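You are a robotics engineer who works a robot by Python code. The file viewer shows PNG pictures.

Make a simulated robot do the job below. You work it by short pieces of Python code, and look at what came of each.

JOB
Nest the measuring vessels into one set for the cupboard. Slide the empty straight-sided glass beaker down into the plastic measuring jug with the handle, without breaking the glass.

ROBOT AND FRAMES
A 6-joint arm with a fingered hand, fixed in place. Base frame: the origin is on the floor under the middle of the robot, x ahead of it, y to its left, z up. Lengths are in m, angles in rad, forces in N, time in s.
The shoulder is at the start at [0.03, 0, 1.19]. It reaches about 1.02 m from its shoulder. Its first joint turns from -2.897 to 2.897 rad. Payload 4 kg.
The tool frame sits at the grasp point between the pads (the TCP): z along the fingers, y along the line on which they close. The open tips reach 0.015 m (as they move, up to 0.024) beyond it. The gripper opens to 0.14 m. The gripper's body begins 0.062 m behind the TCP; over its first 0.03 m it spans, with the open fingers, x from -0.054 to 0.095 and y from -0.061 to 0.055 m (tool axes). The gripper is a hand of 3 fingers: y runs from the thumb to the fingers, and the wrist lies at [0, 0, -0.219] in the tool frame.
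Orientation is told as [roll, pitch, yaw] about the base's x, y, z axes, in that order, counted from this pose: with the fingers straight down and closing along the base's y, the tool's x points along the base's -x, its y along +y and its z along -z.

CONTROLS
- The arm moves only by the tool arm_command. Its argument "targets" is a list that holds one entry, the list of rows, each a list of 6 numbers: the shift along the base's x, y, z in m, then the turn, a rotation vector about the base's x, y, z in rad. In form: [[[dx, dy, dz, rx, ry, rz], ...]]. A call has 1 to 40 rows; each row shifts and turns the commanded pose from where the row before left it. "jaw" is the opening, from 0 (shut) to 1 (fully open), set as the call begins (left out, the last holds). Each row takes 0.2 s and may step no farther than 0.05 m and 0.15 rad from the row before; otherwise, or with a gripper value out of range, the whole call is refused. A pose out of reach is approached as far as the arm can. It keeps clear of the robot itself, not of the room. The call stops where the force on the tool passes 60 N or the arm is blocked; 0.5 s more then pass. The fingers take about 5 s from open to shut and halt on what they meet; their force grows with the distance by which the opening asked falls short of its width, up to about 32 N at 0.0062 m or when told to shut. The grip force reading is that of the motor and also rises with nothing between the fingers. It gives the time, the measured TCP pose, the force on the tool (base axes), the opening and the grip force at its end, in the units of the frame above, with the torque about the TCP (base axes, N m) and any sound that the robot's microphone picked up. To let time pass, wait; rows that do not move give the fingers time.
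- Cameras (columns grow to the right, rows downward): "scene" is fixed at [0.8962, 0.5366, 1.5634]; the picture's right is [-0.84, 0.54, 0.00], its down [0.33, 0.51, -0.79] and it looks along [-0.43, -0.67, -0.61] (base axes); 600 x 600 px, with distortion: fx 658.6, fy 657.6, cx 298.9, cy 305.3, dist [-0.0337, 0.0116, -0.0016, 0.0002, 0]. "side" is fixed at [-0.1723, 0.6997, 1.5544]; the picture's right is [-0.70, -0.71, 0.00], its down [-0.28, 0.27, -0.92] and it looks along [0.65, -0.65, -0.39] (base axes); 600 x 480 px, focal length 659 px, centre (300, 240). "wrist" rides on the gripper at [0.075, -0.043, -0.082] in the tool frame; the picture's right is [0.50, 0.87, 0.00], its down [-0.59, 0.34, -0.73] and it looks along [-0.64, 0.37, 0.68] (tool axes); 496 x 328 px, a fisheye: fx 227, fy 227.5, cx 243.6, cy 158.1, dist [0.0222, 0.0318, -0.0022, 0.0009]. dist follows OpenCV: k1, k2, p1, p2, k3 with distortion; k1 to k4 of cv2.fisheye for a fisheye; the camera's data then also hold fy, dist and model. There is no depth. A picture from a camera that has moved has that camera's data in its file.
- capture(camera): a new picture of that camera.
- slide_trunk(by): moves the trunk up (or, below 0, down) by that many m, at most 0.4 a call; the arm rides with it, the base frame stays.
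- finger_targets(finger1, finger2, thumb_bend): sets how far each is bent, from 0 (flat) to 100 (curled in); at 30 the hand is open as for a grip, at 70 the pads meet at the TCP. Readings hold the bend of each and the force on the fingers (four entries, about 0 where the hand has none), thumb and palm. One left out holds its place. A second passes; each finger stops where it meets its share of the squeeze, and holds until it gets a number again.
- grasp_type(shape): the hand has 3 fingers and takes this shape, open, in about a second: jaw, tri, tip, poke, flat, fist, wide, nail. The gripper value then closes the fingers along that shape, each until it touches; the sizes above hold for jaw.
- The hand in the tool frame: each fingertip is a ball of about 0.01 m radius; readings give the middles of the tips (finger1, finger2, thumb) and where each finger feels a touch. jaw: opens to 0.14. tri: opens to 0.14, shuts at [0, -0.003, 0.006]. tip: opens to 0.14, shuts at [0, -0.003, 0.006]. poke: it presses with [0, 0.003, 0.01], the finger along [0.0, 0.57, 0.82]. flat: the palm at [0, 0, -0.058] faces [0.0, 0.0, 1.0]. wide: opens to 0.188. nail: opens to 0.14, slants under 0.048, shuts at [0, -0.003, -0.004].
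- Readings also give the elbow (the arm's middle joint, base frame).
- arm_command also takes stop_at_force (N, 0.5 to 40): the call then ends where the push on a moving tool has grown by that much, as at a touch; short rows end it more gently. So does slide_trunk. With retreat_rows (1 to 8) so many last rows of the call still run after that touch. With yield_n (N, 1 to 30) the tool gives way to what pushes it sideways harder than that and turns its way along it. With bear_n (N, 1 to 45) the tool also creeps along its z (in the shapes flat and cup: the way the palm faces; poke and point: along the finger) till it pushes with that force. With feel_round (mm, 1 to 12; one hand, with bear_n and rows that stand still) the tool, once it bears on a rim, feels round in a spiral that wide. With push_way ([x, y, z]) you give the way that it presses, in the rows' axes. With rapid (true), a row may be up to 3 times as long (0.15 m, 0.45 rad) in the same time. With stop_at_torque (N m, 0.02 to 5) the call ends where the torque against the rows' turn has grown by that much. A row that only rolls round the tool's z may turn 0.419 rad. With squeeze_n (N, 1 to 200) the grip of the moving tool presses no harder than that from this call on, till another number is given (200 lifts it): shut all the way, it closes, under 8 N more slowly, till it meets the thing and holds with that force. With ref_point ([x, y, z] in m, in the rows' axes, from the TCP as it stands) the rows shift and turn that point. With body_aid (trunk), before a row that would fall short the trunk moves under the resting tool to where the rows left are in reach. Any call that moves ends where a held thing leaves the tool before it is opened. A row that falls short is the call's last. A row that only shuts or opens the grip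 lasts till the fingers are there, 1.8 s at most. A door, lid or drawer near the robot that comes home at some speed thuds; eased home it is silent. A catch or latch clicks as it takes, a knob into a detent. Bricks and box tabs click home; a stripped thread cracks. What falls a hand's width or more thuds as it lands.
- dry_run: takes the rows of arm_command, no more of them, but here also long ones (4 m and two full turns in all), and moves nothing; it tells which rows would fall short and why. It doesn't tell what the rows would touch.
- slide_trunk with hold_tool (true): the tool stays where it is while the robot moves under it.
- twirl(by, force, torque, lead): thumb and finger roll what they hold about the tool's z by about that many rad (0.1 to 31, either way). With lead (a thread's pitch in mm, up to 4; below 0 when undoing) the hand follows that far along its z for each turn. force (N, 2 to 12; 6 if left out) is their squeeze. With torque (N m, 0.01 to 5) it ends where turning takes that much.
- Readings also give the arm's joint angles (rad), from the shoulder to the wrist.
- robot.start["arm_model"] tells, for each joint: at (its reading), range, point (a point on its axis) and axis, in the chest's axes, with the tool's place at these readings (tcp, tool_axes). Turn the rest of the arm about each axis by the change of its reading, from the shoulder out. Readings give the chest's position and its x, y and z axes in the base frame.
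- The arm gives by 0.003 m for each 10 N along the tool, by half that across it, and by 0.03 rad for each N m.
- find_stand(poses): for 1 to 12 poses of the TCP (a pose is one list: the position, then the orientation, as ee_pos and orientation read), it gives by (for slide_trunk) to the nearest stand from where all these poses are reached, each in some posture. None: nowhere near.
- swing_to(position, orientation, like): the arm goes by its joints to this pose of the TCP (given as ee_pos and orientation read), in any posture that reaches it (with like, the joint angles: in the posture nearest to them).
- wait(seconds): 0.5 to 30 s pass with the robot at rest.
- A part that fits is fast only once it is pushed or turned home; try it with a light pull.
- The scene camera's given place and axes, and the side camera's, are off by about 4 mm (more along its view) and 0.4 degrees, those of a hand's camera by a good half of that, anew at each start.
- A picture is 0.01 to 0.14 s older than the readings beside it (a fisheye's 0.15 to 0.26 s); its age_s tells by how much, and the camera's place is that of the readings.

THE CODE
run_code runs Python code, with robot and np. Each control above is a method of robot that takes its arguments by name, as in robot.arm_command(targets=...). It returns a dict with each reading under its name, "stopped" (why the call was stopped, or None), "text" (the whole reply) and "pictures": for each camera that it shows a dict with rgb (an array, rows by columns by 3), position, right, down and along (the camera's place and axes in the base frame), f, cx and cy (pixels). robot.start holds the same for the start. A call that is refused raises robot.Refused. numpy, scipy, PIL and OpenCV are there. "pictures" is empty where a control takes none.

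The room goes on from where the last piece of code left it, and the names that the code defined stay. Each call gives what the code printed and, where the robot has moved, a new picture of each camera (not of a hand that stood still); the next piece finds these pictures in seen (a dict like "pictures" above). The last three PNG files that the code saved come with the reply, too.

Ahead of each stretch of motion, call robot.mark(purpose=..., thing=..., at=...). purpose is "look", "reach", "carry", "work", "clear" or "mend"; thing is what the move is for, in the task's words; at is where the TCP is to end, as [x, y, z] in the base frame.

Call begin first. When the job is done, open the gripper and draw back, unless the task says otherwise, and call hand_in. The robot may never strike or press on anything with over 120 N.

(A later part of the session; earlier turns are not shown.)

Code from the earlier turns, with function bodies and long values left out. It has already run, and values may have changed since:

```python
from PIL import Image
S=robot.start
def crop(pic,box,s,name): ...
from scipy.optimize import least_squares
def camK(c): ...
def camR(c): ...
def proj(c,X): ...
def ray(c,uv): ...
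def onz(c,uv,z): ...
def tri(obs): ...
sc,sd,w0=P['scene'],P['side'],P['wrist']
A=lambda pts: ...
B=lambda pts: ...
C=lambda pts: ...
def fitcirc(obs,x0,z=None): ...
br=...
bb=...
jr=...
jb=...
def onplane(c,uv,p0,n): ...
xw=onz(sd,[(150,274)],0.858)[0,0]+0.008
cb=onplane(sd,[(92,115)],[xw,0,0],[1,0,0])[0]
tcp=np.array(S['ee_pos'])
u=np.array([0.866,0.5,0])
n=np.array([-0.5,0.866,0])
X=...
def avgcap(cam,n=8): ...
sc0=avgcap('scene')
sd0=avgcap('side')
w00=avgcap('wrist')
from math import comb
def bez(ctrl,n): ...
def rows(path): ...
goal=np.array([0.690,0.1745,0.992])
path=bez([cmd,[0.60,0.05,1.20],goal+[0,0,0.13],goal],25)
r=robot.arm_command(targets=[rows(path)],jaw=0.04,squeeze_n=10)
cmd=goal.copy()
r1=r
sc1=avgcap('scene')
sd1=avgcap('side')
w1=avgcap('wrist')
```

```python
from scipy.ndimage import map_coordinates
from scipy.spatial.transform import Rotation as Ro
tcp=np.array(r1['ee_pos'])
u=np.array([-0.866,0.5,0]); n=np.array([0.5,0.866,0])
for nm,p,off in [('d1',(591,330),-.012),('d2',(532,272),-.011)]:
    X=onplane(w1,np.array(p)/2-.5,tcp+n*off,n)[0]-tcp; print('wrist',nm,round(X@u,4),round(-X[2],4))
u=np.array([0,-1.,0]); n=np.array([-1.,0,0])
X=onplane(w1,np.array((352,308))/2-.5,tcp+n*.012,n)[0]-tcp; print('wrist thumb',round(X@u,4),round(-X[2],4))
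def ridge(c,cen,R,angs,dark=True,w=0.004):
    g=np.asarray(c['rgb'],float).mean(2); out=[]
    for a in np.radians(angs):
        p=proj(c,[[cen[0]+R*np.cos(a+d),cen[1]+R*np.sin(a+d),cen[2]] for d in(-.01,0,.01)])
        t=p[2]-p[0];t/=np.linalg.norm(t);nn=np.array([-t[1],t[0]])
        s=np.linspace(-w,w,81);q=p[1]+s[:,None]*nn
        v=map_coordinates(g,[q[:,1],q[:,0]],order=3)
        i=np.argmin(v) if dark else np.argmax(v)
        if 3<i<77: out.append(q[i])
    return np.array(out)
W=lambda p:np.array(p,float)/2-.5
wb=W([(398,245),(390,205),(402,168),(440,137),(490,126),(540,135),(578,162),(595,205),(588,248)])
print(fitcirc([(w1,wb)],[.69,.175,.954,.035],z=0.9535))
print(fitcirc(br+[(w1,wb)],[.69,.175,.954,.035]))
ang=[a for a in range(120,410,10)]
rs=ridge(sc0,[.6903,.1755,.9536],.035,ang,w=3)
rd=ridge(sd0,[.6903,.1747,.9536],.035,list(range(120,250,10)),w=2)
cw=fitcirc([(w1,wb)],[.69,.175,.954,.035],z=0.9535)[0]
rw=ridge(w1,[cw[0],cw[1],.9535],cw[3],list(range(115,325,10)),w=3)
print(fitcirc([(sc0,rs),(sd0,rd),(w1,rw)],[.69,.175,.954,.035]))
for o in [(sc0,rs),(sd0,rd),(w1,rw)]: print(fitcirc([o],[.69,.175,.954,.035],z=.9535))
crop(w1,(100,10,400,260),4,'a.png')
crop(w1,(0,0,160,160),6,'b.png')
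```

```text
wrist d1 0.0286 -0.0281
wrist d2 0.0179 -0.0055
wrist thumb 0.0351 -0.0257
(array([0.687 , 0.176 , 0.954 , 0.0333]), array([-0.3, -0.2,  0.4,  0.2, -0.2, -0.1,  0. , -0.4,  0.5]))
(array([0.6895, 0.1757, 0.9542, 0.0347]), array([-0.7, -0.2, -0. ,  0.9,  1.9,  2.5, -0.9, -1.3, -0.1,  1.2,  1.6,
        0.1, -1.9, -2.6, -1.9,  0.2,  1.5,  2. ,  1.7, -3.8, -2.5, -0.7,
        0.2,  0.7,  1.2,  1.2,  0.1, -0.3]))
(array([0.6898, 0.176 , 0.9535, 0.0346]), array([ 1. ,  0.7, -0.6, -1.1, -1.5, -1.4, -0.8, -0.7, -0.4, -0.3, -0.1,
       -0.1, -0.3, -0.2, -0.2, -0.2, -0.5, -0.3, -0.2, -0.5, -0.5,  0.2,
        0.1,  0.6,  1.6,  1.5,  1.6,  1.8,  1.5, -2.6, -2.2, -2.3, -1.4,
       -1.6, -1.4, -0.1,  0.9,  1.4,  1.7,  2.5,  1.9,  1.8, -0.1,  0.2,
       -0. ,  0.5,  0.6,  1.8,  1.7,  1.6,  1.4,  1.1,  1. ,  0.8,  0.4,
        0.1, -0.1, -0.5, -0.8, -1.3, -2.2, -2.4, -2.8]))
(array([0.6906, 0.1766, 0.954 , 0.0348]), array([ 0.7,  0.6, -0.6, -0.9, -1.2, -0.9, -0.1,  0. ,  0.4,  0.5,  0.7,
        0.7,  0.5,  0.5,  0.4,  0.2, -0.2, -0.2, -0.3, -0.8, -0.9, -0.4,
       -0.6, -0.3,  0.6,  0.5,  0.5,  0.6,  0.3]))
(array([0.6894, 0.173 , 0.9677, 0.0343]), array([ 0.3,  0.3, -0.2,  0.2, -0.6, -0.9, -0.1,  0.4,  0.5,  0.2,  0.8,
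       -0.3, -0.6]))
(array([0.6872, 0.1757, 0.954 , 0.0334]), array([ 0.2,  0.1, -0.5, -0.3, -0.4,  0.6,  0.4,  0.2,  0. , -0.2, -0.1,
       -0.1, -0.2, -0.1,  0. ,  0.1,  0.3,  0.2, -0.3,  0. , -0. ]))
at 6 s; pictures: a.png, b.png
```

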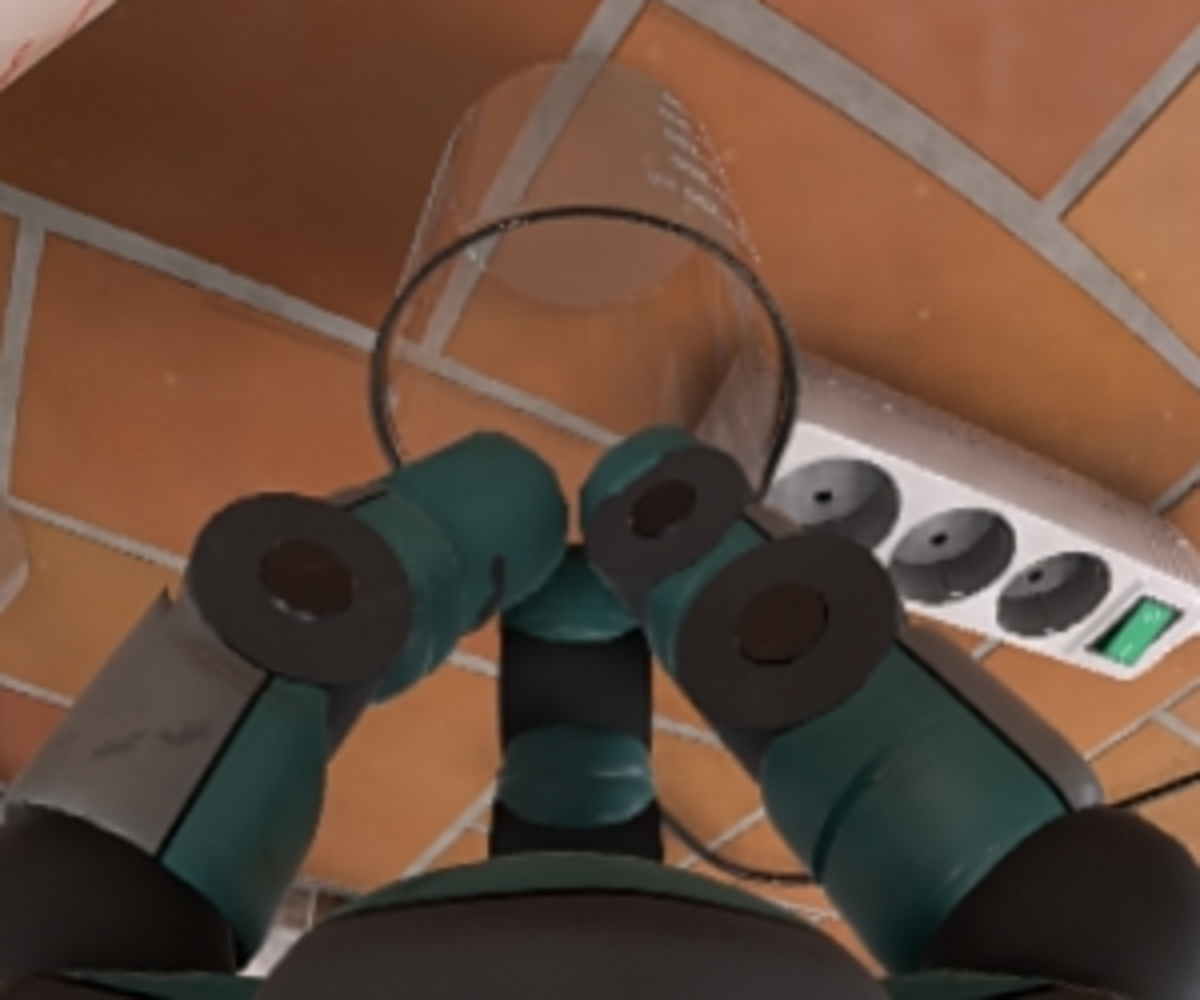

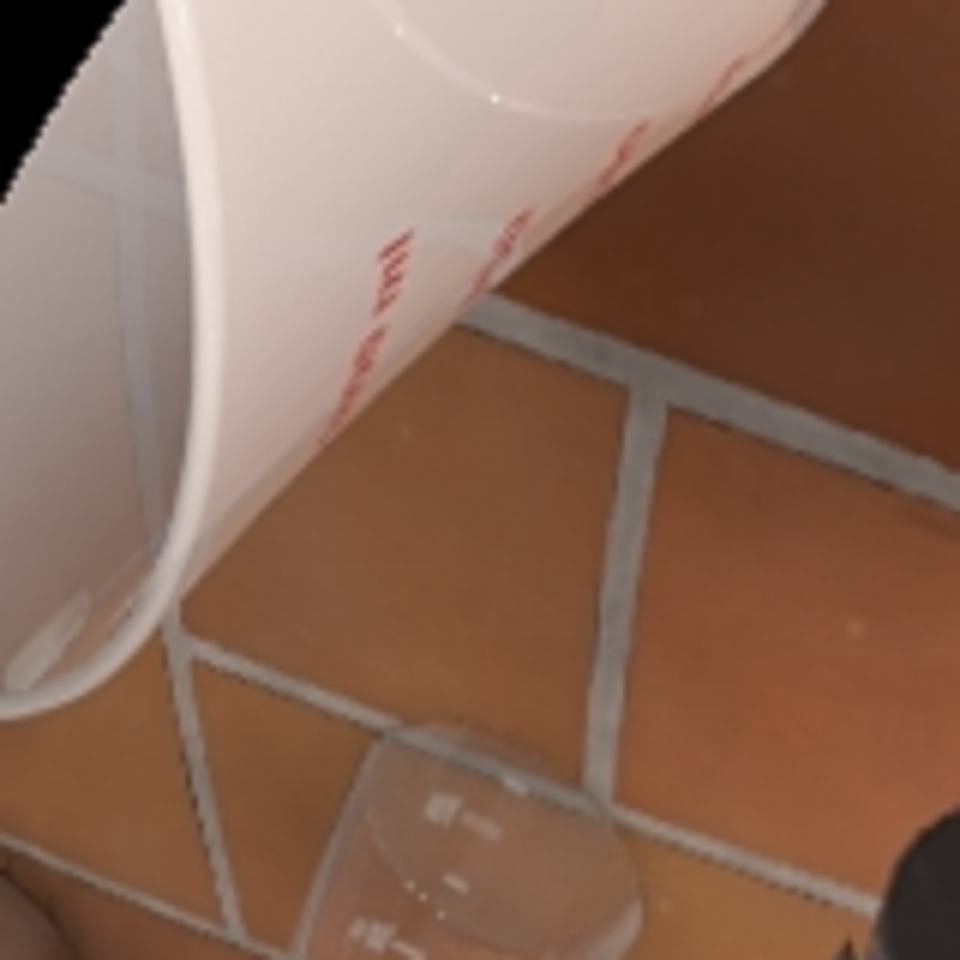

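```python
W4=lambda p:np.array(p,float)/4+[100,10]-.5
W6=lambda p:np.array(p,float)/6-.5
A7=lambda p:np.array(p,float)/7+[155,345]-.5
B9=lambda p:np.array(p,float)/9+[200,260]-.5
cams={'sc':(sc0,0),'sd':(sd0,1),'w0':(w00,2),'w1':(w1,2)}
def adj(c,p):
    c=dict(c);R=Ro.from_rotvec(p[3:]).as_matrix()
    c['position']=c['position']+p[:3]
    for k in('right','down','along'):c[k]=R@c[k]
    return c
pts=[{'sc':A((468,555)),'sd':B((725,688)),'w0':C((510,207))},
{'sc':A((112,728)),'sd':B((480,528)),'w1':W6((650,368))},
{'sc':A((298,1015)),'sd':B((195,680)),'w1':W4((428,362))},
{'sc':A((748,403)),'sd':B((990,850)),'w0':C((660,38))},
{'sd':B((418,840)),'w1':W((520,3))},
{'sc':np.array((141,450.)),'w0':C((150,275))*0+np.nan},
]
pts=pts[:5]
jrs=ridge(sc0,[.6689,.0079,1.0038],.0598,list(range(20,130,10))+list(range(170,280,10)),dark=False,w=2.5)
jrd=B9([(124,260),(150,315),(230,358),(320,377),(410,381),(520,368),(620,335),(690,280),(703,240),(670,185),(600,140)])
jrw=W6([(175,20),(195,120),(207,230),(208,340),(203,430)])
brd=np.vstack([rd,B([(265,445),(200,455),(150,480),(366,500),(335,460)])])
rs2=rs[:-5]
bbw=W4([(470,105),(510,72),(565,60),(620,68),(670,105),(580,305),(520,290),(650,290),(690,258)])
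circ={'br':[('sc',rs2),('sd',brd),('w1',rw)],'bb':[('sc',bb[0][1]),('sd',bb[1][1]),('w1',bbw)],
      'jr':[('sc',jrs),('sd',jrd),('w0',jr[2][1]),('w1',jrw)],'jb':[('sc',jb[0][1]),('sd',jb[1][1])]}
t0=np.array(S['ee_pos']);t1=np.array(r1['ee_pos'])
def fp(t,k,r_,z_,off):
    a=np.radians([150,30,270][k]);u=np.array([np.cos(a),np.sin(a),0]);n=np.array([-u[1],u[0],0])
    return t+u*r_+n*off-[0,0,z_]
def res(x):
    cc={k:adj(c,x[6*i:6*i+6]) for k,(c,i) in cams.items()}
    zt,bx,by,bz,bR,bR0,jx,jy,jz,jR,jR0,r1_,z1_,r2_,z2_,hw=x[18:34]
    R=[]
    for i,(sp,sr) in enumerate([(.003,.005),(.003,.005),(.0016,.003)]):
        R+=list(x[6*i:6*i+3]/sp)+list(x[6*i+3:6*i+6]/sr)
    for j,o in enumerate(pts):
        for k,uv in o.items(): R+=list((proj(cc[k],[x[34+2*j],x[35+2*j],zt])[0]-uv)/0.8)
    for nm,(cx,cy,cz,cr),sg in [('br',(bx,by,bz,bR),.6),('bb',(bx,by,zt+.002,bR0),1.2),('jr',(jx,jy,jz,jR),.6),('jb',(jx,jy,zt+.002,jR0),.8)]:
        for k,uv in circ[nm]:
            X=onz(cc[k],uv,cz);a=np.arctan2(X[:,1]-cy,X[:,0]-cx)
            f=lambda a:proj(cc[k],np.c_[cx+cr*np.cos(a),cy+cr*np.sin(a),np.full(len(a),cz)])
            p=f(a);t=f(a+.01)-f(a-.01);t/=np.linalg.norm(t,axis=1)[:,None]
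            R+=list(((uv-p)[:,0]*t[:,1]-(uv-p)[:,1]*t[:,0])/sg)
    S6=lambda p:np.array(p)/6+[230,0]-.5; D5=lambda p:np.array(p)/5+[380,0]-.5
    for k,X,uv in [('sc',fp(t0,0,r1_,z1_,-hw),S6((745,353))),('sc',fp(t0,0,r2_,z2_,-hw+.001),S6((788,458))),
                   ('sd',fp(t0,1,r1_,z1_,hw),D5((162,690))),('sd',fp(t0,1,r2_,z2_,hw-.001),D5((122,757))),
                   ('w0',fp(t0,0,r1_,z1_,hw),W((776,270))),('w0',fp(t0,0,r2_,z2_,hw-.001),W((772,181))),
                   ('sc',fp(t0,0,.08,.006,0),S6((805,494))),('sc',fp(t0,1,.08,.006,0),S6((274,610))),
                   ('sd',fp(t0,0,.08,.006,0),D5((479,867))),('sd',fp(t0,1,.08,.006,0),D5((110,780))),
                   ('w0',fp(t0,1,.08,.006,0),W((488,440))),
                   ('sd',fp(t1,0,.012,.0068,0),np.array((353,587))/6+[105,230]-.5),
                   ('w1',fp(t1,0,.012,.0068,0),W4((662,506)))]:
        R+=list((proj(cc[k],X)[0]-uv)/(0.7 if k[0]=='s' else 1.5))
    R.append((hw-.012)/.001)
    return np.array(R)
x0=np.r_[np.zeros(18),.858,.69,.176,.953,.0345,.034,.668,.009,1.004,.06,.052,.0635,-.031,.0745,-.0075,.012]
for o in pts:
    k=list(o)[0];x0=np.r_[x0,onz(cams[k][0],o[k],.858)[0,:2]]
sol=least_squares(res,x0,loss='soft_l1',x_scale=0.001);X=sol.x
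sig=np.sqrt(np.diag(np.linalg.inv(sol.jac.T@sol.jac)))
print(X[:18].reshape(3,6).round(4))
for n_,v,s_ in zip('zt,bx,by,bz,bR,bR0,jx,jy,jz,jR,jR0,r1,z1,r2,z2,hw'.split(','),X[18:34],sig[18:34]):print(n_,round(v,4),round(s_,4))
print(np.sqrt(np.mean(sol.fun**2)),sol.fun[-27:].round(1),sol.fun[18:46].round(1))
```

```text
[[-0.0029 -0.0053 -0.0064  0.0004  0.0007 -0.0041]
 [-0.0005 -0.0003 -0.0003  0.0013  0.0012  0.0007]
 [-0.0011 -0.0014  0.001  -0.0024  0.0025  0.0007]]
zt 0.8568 0.0015
bx 0.6872 0.0008
by 0.1749 0.0007
bz 0.9522 0.0011
bR 0.0341 0.0002
bR0 0.0332 0.0004
jx 0.6651 0.0008
jy 0.0108 0.0008
jz 1.0032 0.001
jR 0.0586 0.0003
jR0 0.0495 0.0006
r1 0.0645 0.0008
z1 -0.0295 0.0009
r2 0.0756 0.0009
z2 -0.0055 0.0009
hw 0.0117 0.001
0.7018975360341256 [ 0.1 -0.1  0.2  0.2  0.2 -0.4  0.7 -0.1 -0.1 -0.3  0.2 -0.  -1.4 -0.1
  1.5  0.3 -1.3  0.3  0.9  0.3  1.  -1.5  0.7 -2.  -0.6  2.3 -0.3] [ 0.1 -0.4 -0.4  0.1 -0.1  0.2  0.2 -1.4  0.5  0.4  0.4  1.9  0.9  0.9
 -1.8 -0.7 -2.5 -1.2  0.3  0.1 -0.3 -1.1  0.1 -0.8  1.2  0.   0.1  0.4]
at 6 s; pictures: none, as the robot has not moved
```

```python
def show(r):
    print({k:r[k] for k in r if k not in('pictures','text','joint angles','elbow','chest axes','chest position','trunk travel left (down, up)','shape',"joints allow a turn about the tool's z of")})
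def line(d,n):
    u=(1-np.cos(np.pi*np.linspace(0,1,n+1)))/2
    return rows(u[:,None]*np.array(d,float))
robot.mark(purpose="reach",thing="glass beaker",at=[0.6875,0.1795,0.954])
r=robot.arm_command(targets=[rows(bez([[0,0,0],[-.0012,.0045,-.012],[-.0012,.0045,-.0377]],8))],stop_at_force=4)
show(r)
r=robot.finger_targets(finger1=66.5,finger2=66.5,thumb_bend=62.5)
show(r)
w2=avgcap('wrist');sd2=avgcap('side')
crop(w2,(130,40,360,240),5,'a.png')
crop(sd2,(115,265,225,405),7,'b.png')
```

```text
{'stopped': None, 'time': 7.7, 'ee_pos': [0.6887, 0.1779, 0.9532], 'orientation': [0.0, 0.0, 0.0], 'wrist_force': [0.5, 0.5, 0.4], 'wrist_torque': [0.0, 0.0, -0.01], 'finger_gap': 0.0011, 'gripper_force': 0.1, 'bend': [69.0, 69.0, 68.0], 'finger forces': [0.0, 0.4, 0.1, 0.1, 0.1, 0.0], 'fingertips': [[0.0101, 0.0062, 0.0065], [-0.0109, 0.0057, 0.0073], [-0.0003, -0.013, 0.0054]], 'touch': [None, [-0.0242, 0.0145, -0.0009], None]}
{'stopped': None, 'time': 9.0, 'ee_pos': [0.6898, 0.1796, 0.9548], 'orientation': [-0.002, 0.0, 0.0], 'wrist_force': [0.2, 0.4, 3.7], 'mean force': [-0.56, 0.07, 1.9], 'wrist_torque': [0.0, 0.0, 0.0], 'finger_gap': 0.0129, 'gripper_force': 5.2, 'bend': [69.0, 68.0, 63.0], 'finger forces': [3.0, 1.9, 0.1, 0.0, 5.3, 0.0], 'fingertips': [[0.0101, 0.0062, 0.0065], [-0.0109, 0.0057, 0.0073], [-0.0002, -0.0192, 0.0022]], 'touch': [[0.0222, 0.0171, -0.0003], [-0.0237, 0.0162, 0.0002], [-0.0013, -0.0368, 0.001]]}
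at 9 s; pictures: scene, wrist, side, a.png, b.png
```

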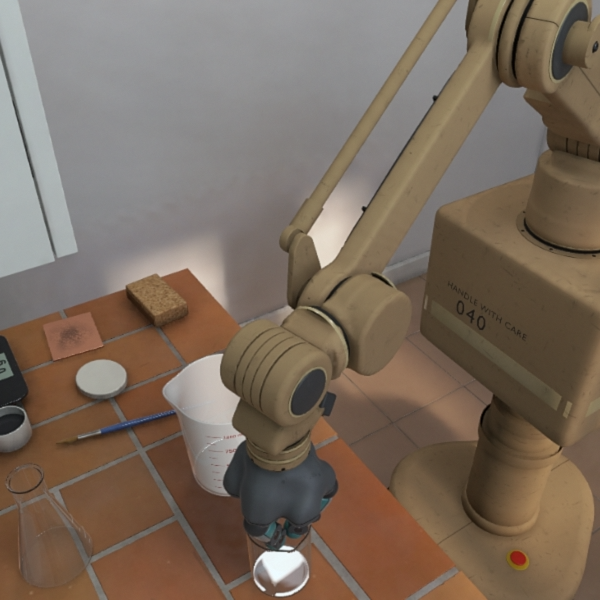

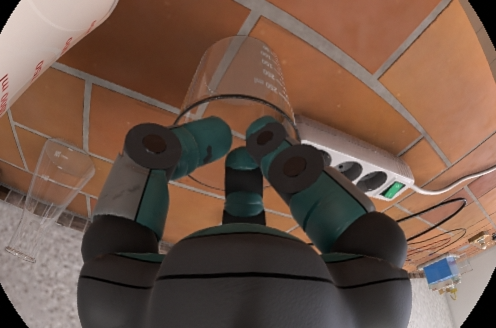

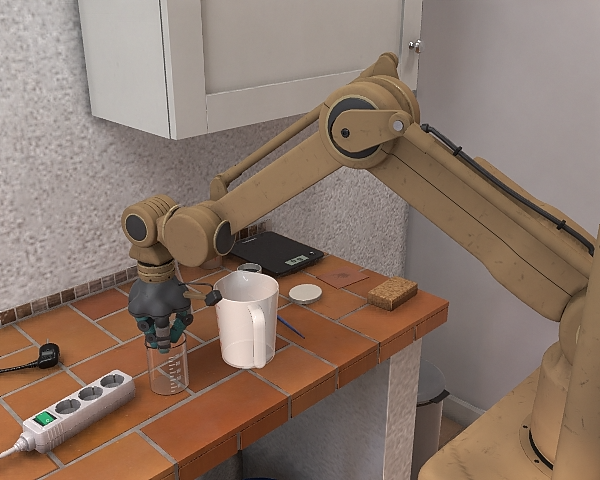

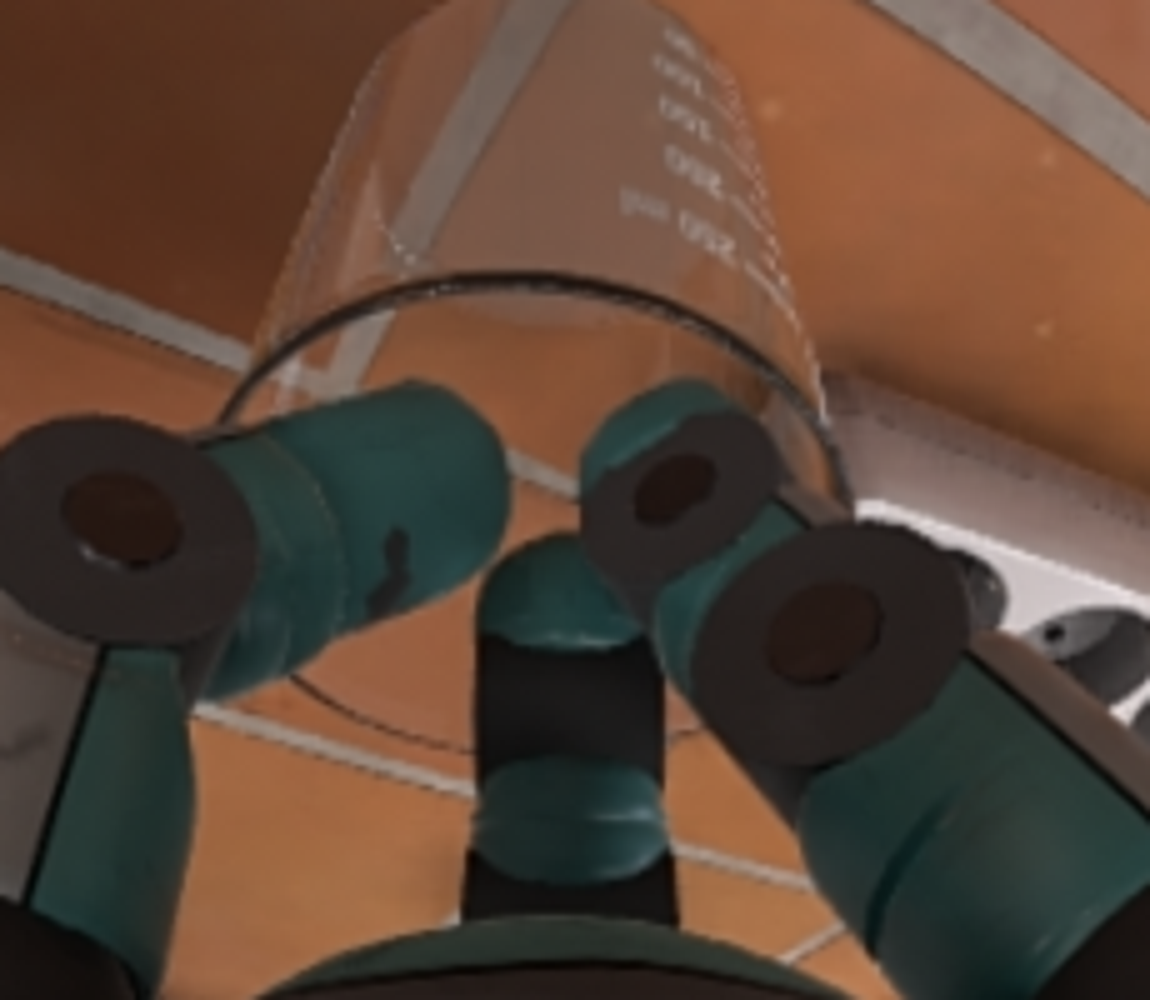

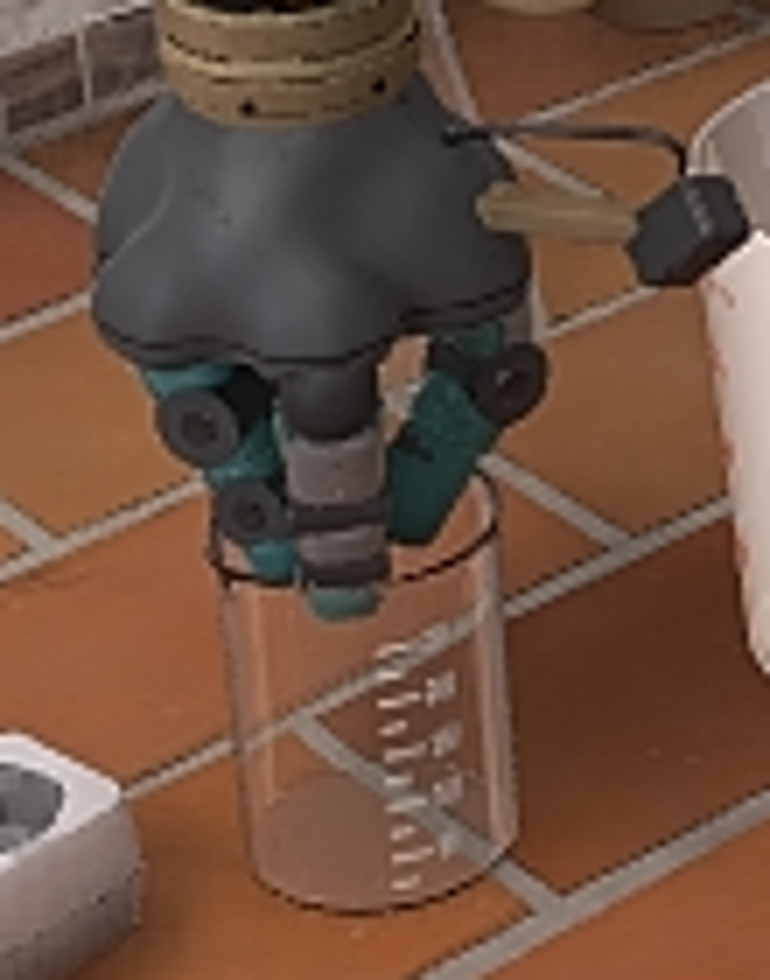

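```python
cS,cD,cW=X[0:6],X[6:12],X[12:18]
def rimfit(w,guess,angs=range(165,262,6),R=0.0341,wd=4):
    c=adj(w,cW); g=np.array(guess,float)
    for it in range(2):
        q=ridge(c,g,R,list(angs),w=wd)
        def f(p):
            Y=onz(c,q,p[2]);return np.r_[(np.hypot(Y[:,0]-p[0],Y[:,1]-p[1])-R)/.0002,(p[2]-guess[2])/.003]
        s=least_squares(f,g,loss='soft_l1',x_scale=.001);g=s.x
    return g.round(4),len(q),np.sqrt(np.mean(s.fun**2)).round(2)
print(rimfit(w1,[.6872,.175,.952],range(115,325,10)),rimfit(w2,[.689,.175,.952]))
robot.mark(purpose="reach",thing="glass beaker",at=[0.689,0.169,0.955])
r=robot.finger_targets(finger1=68,finger2=68,thumb_bend=69.7)
show(r)
w3=avgcap('wrist',4)
print(rimfit(w3,[.689,.175,.952]))
crop(w3,(130,40,360,240),5,'a.png')
```

```text
(array([0.6876, 0.175 , 0.9514]), 21, np.float64(1.93)) (array([0.6896, 0.1738, 0.9544]), 16, np.float64(0.6))
{'stopped': None, 'time': 10.0, 'ee_pos': [0.6891, 0.1805, 0.9546], 'orientation': [0.0, 0.0, 0.0], 'wrist_force': [-0.1, -0.5, -0.6], 'mean force': [-0.33, -0.15, 1.76], 'wrist_torque': [-0.02, -0.01, -0.03], 'finger_gap': 0.009, 'gripper_force': 0.0, 'bend': [68.0, 70.0, 65.0], 'finger forces': [0.1, 0.0, 0.0, 0.0, 0.0, 0.1], 'fingertips': [[0.0124, 0.0068, 0.0069], [-0.0083, 0.005, 0.0056], [-0.0007, -0.014, 0.0029]]}
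(array([0.6885, 0.1756, 0.9541]), 17, np.float64(0.63))
at 10 s; pictures: scene, wrist, side, a.png
```

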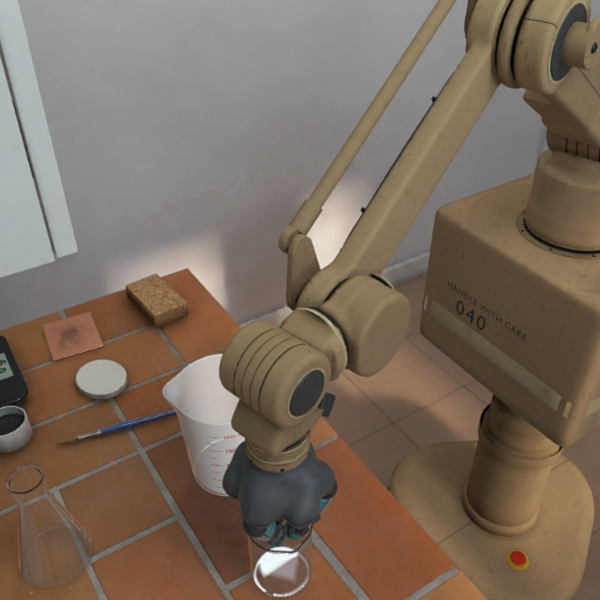

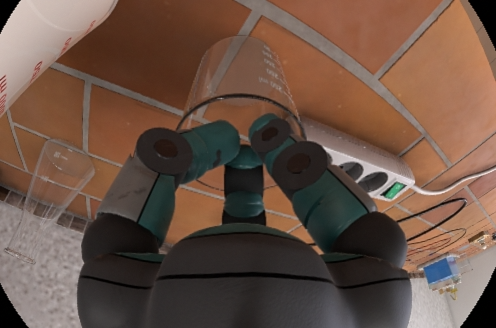

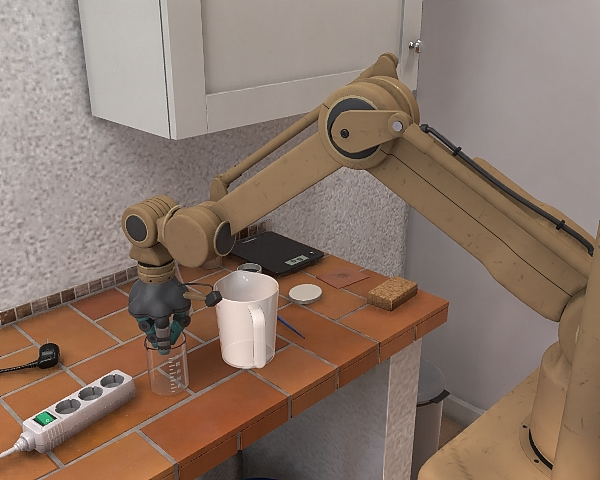

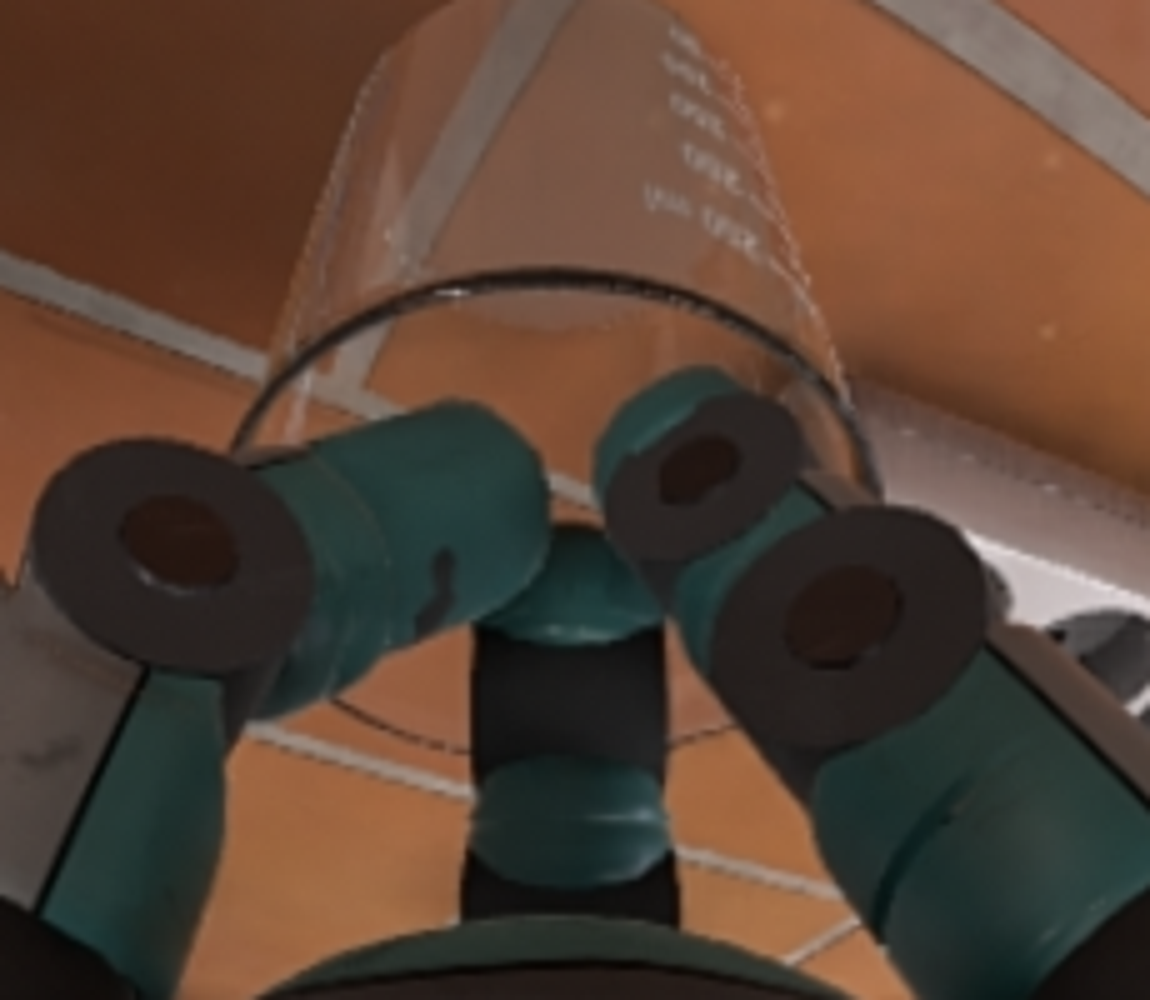

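```python
W5=lambda p:np.array(p,float)/5+[130,40]-.5
def knuck(w,t,k,uv,off):
    a=np.radians([150,30,270][k]);u=np.array([np.cos(a),np.sin(a),0]);n=np.array([-u[1],u[0],0])
    Y=onplane(adj(w,cW),uv,np.array(t)+n*off,n)[0]-t;return np.array([Y@u,-Y[2]])
for w,t,uv,tip,b in [(w00,t0,W((197,271)),(.08,.006),30),(w1,t1,W4((307,577)),(.013,.0054),68),(w2,[0.6898, 0.1796, 0.9548],W5((122,519)),(.0192,.0022),63),(w3,[0.6891, 0.1805, 0.9546],W5((179,541)),(.014,.0029),65)]:
    k=knuck(w,t,2,uv,-.012);d=np.array(tip)-k
    print(b,k.round(4),'L2',np.hypot(*d).round(4),'slant',np.degrees(np.arctan2(-d[0],d[1])).round(1))
for w,t,uv,uv2,b in [(w00,t0,W((776,270)),W((772,181)),30),(w1,t1,W4((783,620)),W4((664,508)),69),(w2,[0.6898, 0.1796, 0.9548],W5((825,632)),W5((674,489)),69),(w3,[0.6891, 0.1805, 0.9546],W5((843,615)),W5((698,470)),68)]:
    print(b,knuck(w,t,0,uv,.0117).round(4),knuck(w,t,0,uv2,.0107).round(4))
print(r['text'])
q=robot.capture(camera='wrist');show(q)
```

```text
30 [ 0.0663 -0.0314] L2 0.0399 slant -20.1
68 [ 0.0361 -0.0255] L2 0.0386 slant 36.8
63 [ 0.0452 -0.0252] L2 0.0378 slant 43.5
65 [ 0.0423 -0.0259] L2 0.0404 slant 44.5
30 [ 0.0644 -0.0297] [ 0.0754 -0.0055]
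69 [ 0.0285 -0.0271] [ 0.0173 -0.0043]
69 [ 0.0295 -0.0291] [ 0.0178 -0.0057]
68 [ 0.0283 -0.0266] [ 0.0176 -0.0028]
time: 10.0
ee_pos: [0.6891, 0.1805, 0.9546]
orientation: [0.0, 0.0, 0.0]
wrist_force: [-0.1, -0.5, -0.6]
mean force: [-0.33, -0.15, 1.76]
wrist_torque: [-0.02, -0.01, -0.03]
finger_gap: 0.009
gripper_force: 0.0
shape: fingers
bend: [68.0, 70.0, 65.0]
finger forces: [0.1, 0.0, 0.0, 0.0, 0.0, 0.1]
fingertips: [[0.0124, 0.0068, 0.0069], [-0.0083, 0.005, 0.0056], [-0.0007, -0.014, 0.0029]]
joint angles: [-0.265, 1.038, 0.0, 2.213, 0.0, 1.571, -1.306]
elbow: [0.332, 0.0816, 1.3737]
trunk travel left (down, up): [-0.19, 0.4]
chest position: [0.0, 0.0006, 1.1906]
chest axes: [[1.0, 0.0, -0.0003], [0.0, 1.0, -0.0002], [0.0003, 0.0002, 1.0]]
{'stopped': None, 'taken': ''}
at 10 s; pictures: none, as the robot has not moved
```

```python
n=6
pp=bez([[0,0,0],[0,-.003,.006],[-.0006,-.0137,.0064]],n)
u=np.diff((1-np.cos(np.pi*np.linspace(0,1,n+1)))/2)
rr=rows(pp)
for a,b in zip(rr,u): a[3]=float(-0.245*b)
print(robot.dry_run(targets=[rr+[[0,0,0.17,0,0,0],[-0.023,-0.165,0,0,0,0],[0,0,-0.17,0,0,0]]])['text'])
robot.mark(purpose="reach",thing="glass beaker",at=[0.6885,0.1668,0.961])
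r=robot.arm_command(targets=[rr],stop_at_force=4)
show(r)
if not r['stopped']:
    r=robot.finger_targets(finger1=62,finger2=62,thumb_bend=74)
    show(r)
r4=r
w4=avgcap('wrist',4);sd4=avgcap('side',4)
print(rimfit(w4,[.689,.175,.954]))
crop(w4,(130,40,360,240),5,'a.png')
crop(sd4,(115,265,225,405),7,'b.png')
```

```text
every row is in reach
fingertips at the last pose, as now bent (base frame): [[0.653, 0.005, 0.953], [0.673, 0.004, 0.955], [0.665, -0.014, 0.962]]
{'stopped': None, 'time': 11.7, 'ee_pos': [0.6889, 0.1655, 0.9601], 'orientation': [-0.247, 0.002, 0.001], 'wrist_force': [0.6, 0.3, 0.1], 'wrist_torque': [-0.04, -0.01, 0.01], 'finger_gap': 0.0078, 'gripper_force': 0.0, 'bend': [69.0, 69.0, 65.0], 'finger forces': [0.0, 0.0, 0.0, 0.0, 0.3, 0.0], 'fingertips': [[0.0112, 0.006, 0.0075], [-0.0101, 0.0056, 0.0058], [-0.0005, -0.0129, 0.0033]], 'touch': [None, None, [-0.0014, -0.0196, 0.0103]]}
{'stopped': None, 'time': 13.0, 'ee_pos': [0.6889, 0.1652, 0.9601], 'orientation': [-0.247, 0.0, 0.001], 'wrist_force': [-0.7, -0.1, -1.0], 'mean force': [0.1, -0.12, 0.02], 'wrist_torque': [0.05, 0.0, -0.02], 'finger_gap': 0.0029, 'gripper_force': 0.0, 'bend': [67.0, 67.0, 69.0], 'finger forces': [0.1, 0.0, 0.0, 0.1, 0.0, 0.1], 'fingertips': [[0.0115, 0.0081, 0.007], [-0.0118, 0.0068, 0.0069], [-0.0007, -0.006, 0.0009]]}
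(array([0.6868, 0.1746, 0.9557]), 17, np.float64(0.53))
at 13 s; pictures: scene, wrist, side, a.png, b.png
```

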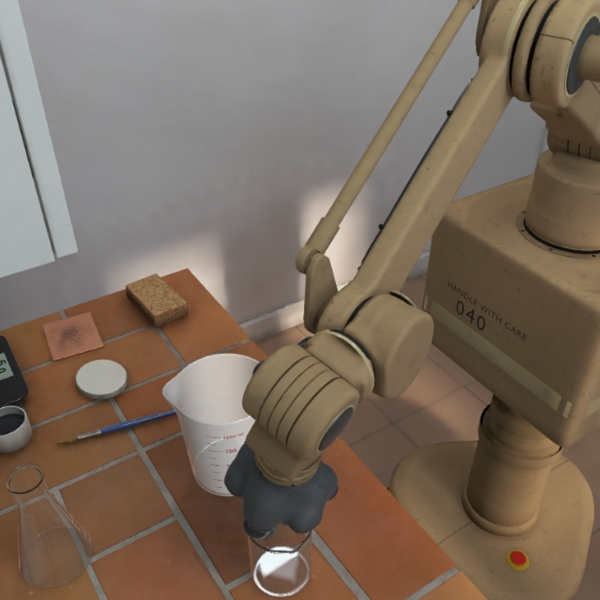

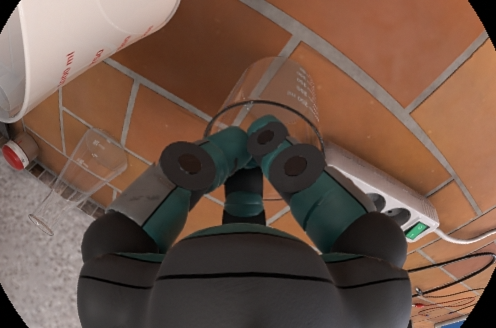

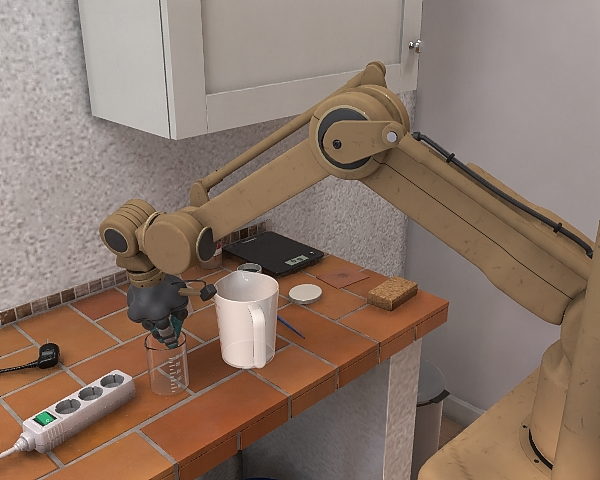

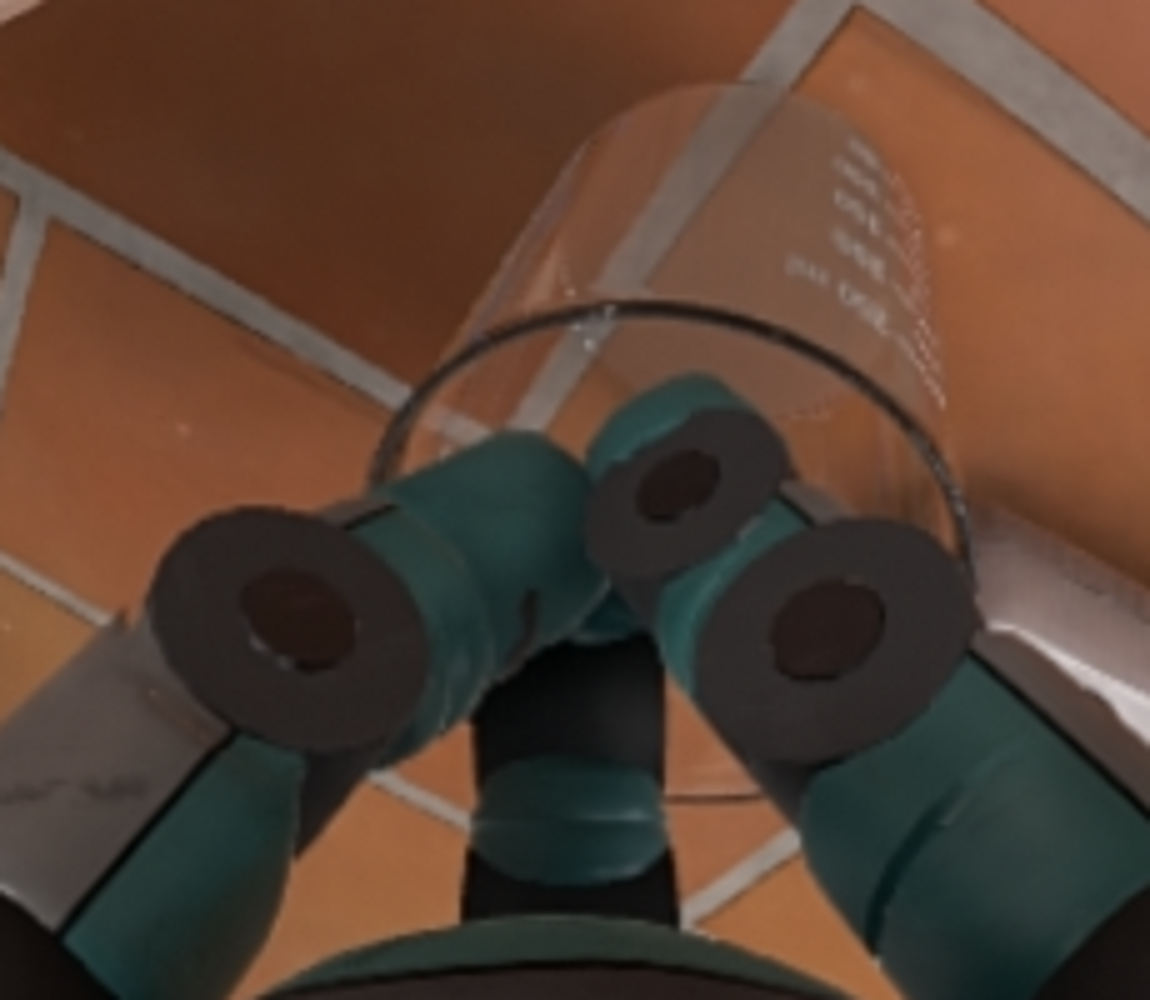

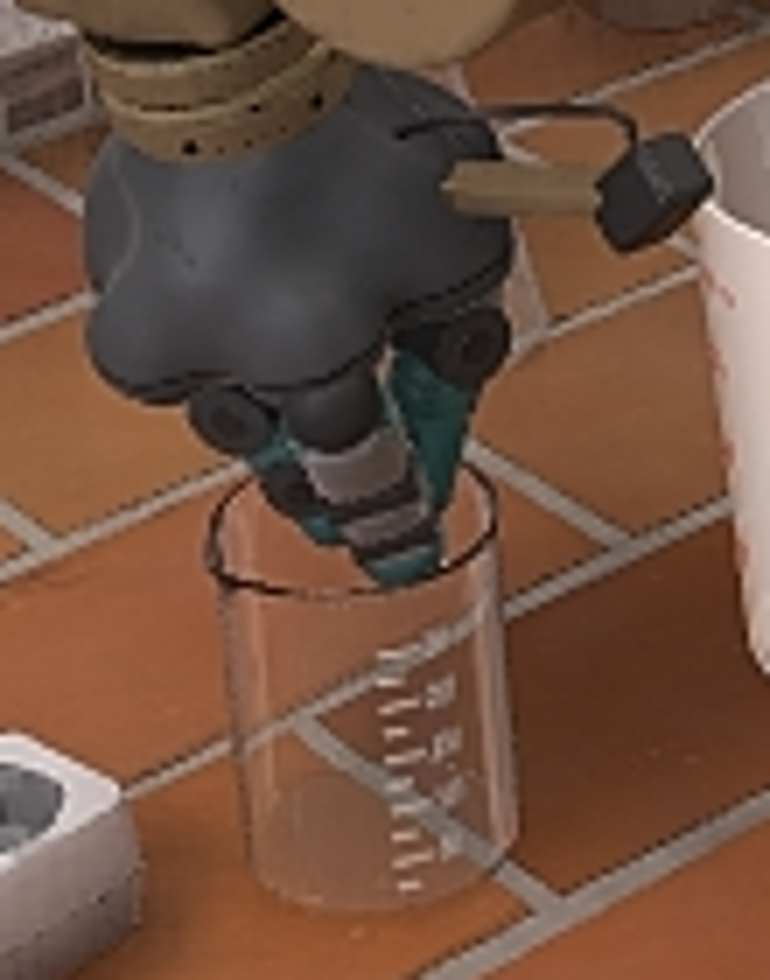

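```python
r=robot.finger_targets(finger1=60.5,finger2=60.5)
show(r)
w5=avgcap('wrist',4)
print(rimfit(w5,[.687,.175,.955]))
crop(w5,(130,40,360,240),5,'a.png')
```

```text
{'stopped': None, 'time': 14.3, 'ee_pos': [0.6888, 0.1652, 0.9602], 'orientation': [-0.247, 0.0, 0.001], 'wrist_force': [0.0, -0.6, -0.1], 'mean force': [-0.12, 0.13, 0.13], 'wrist_torque': [0.01, -0.01, 0.02], 'finger_gap': 0.004, 'gripper_force': 0.7, 'bend': [62.0, 59.0, 74.0], 'finger forces': [0.2, 0.6, 0.1, 0.0, 0.0, 0.0], 'fingertips': [[0.0128, 0.007, 0.0073], [-0.0184, 0.0108, 0.0103], [0.0002, -0.0057, 0.0023]], 'touch': [None, [-0.0352, 0.0169, 0.0006], None]}
(array([0.6808, 0.1761, 0.9696]), 11, np.float64(2.23))
at 14 s; pictures: scene, wrist, side, a.png
```

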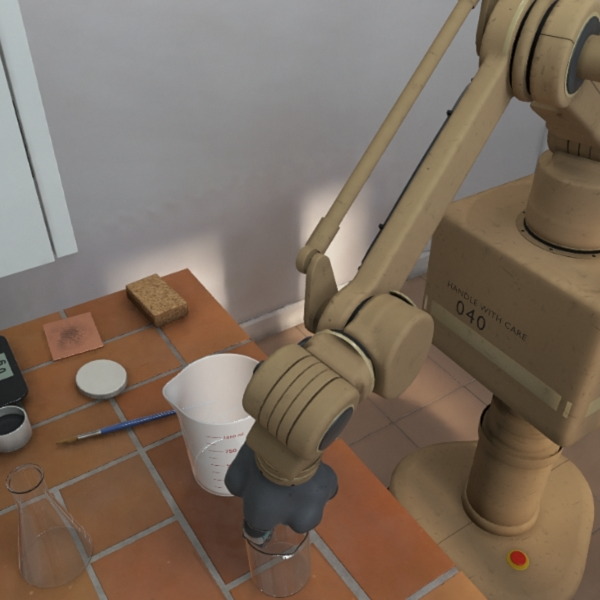

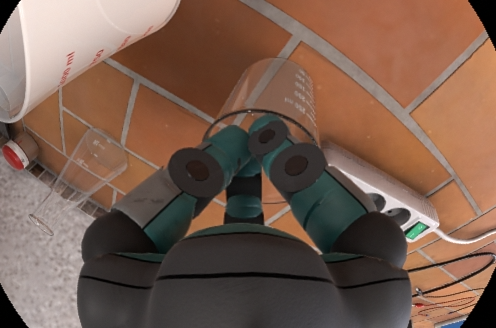

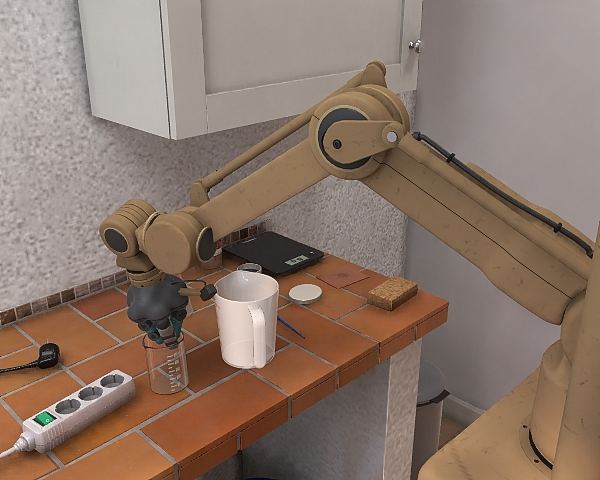

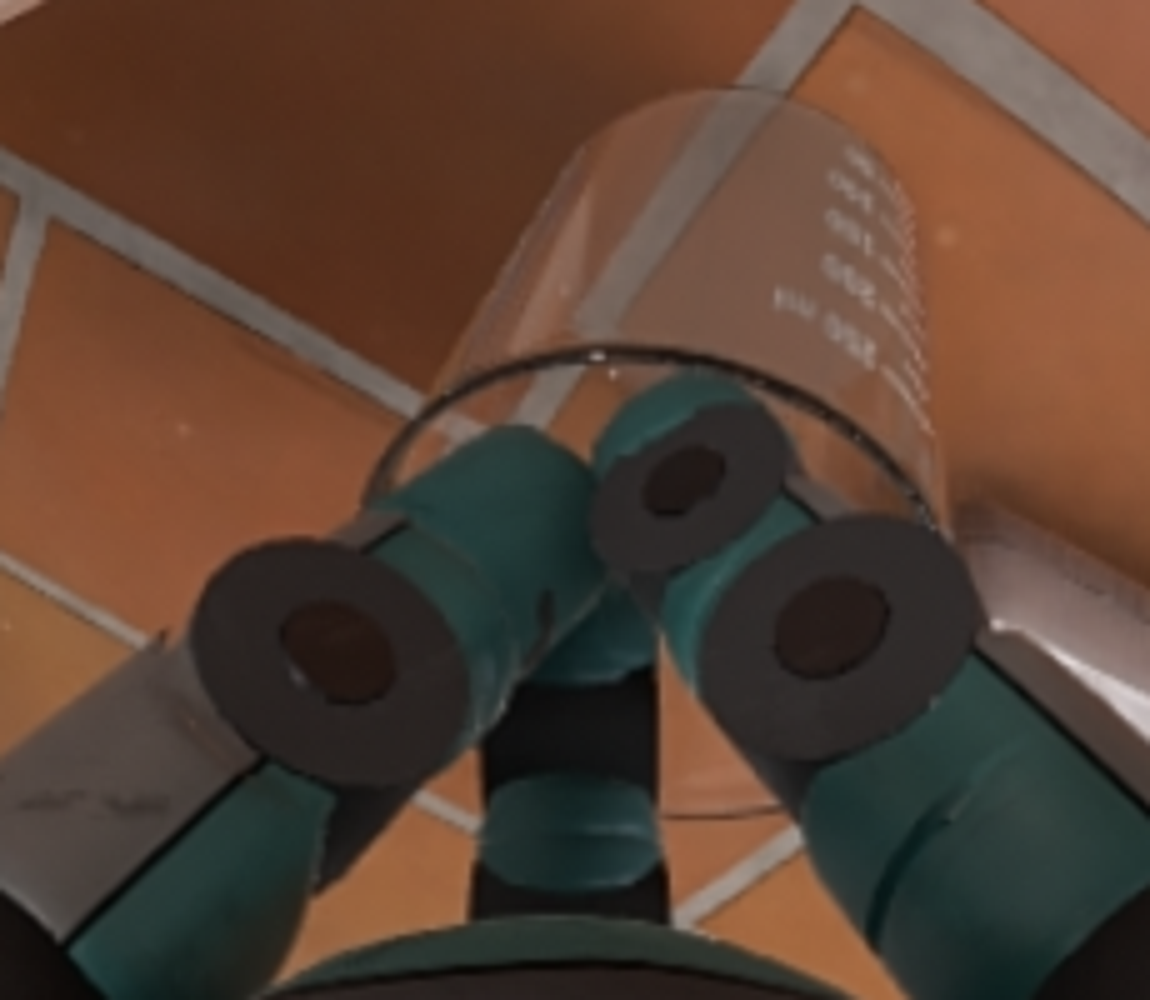

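```python
r5=r
sd5=avgcap('side',4);sc5=avgcap('scene',4)
from PIL import ImageDraw
def circ3(cen,R,Rm=np.eye(3),n=36):
    a=np.linspace(0,2*np.pi,n,endpoint=False);return np.array(cen)+np.c_[R*np.cos(a),R*np.sin(a),0*a]@Rm.T
def over(c,box,s,name,sets):
    im=Image.fromarray(np.asarray(c['rgb']).astype(np.uint8)).crop(box);im=im.resize((im.width*s,im.height*s),Image.BICUBIC)
    d=ImageDraw.Draw(im)
    for Y,col in sets:
        for p in (proj(c,Y)+.5-box[:2])*s: d.ellipse([p[0]-2,p[1]-2,p[0]+2,p[1]+2],fill=col)
    im.save(name)
def toolR(r): return Ro.from_euler('xyz',r['orientation']).as_matrix()@np.diag([-1,1,-1.])
def tips(r): return np.array(r['ee_pos'])+np.array(r['fingertips'])@toolR(r).T
def balls(c,r):
    out=[]
    for t in tips(r):
        v=t-c['position'];v/=np.linalg.norm(v);a=np.cross(v,[0,0,1]);a/=np.linalg.norm(a)
        out.append(circ3(t,.01,np.c_[a,np.cross(v,a),v],14))
    return np.vstack(out)
def three(r,w,sd_,sc_,sets,bs=(115,265,225,405),bc=(215,470,345,600)):
    for c,p,box,s,nm in[(w,cW,(130,30,360,230),5,'a.png'),(sd_,cD,bs,7,'b.png'),(sc_,cS,bc,7,'c.png')]:
        c=adj(c,p);over(c,box,s,nm,sets+[(balls(c,r),'yellow')])
three(r5,w5,sd5,sc5,[(circ3([.6872,.175,.953],.0341),'lime'),(circ3([.6872,.175,.859],.0335),'cyan')])
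```

```text
at 14 s; pictures: a.png, b.png, c.png
```

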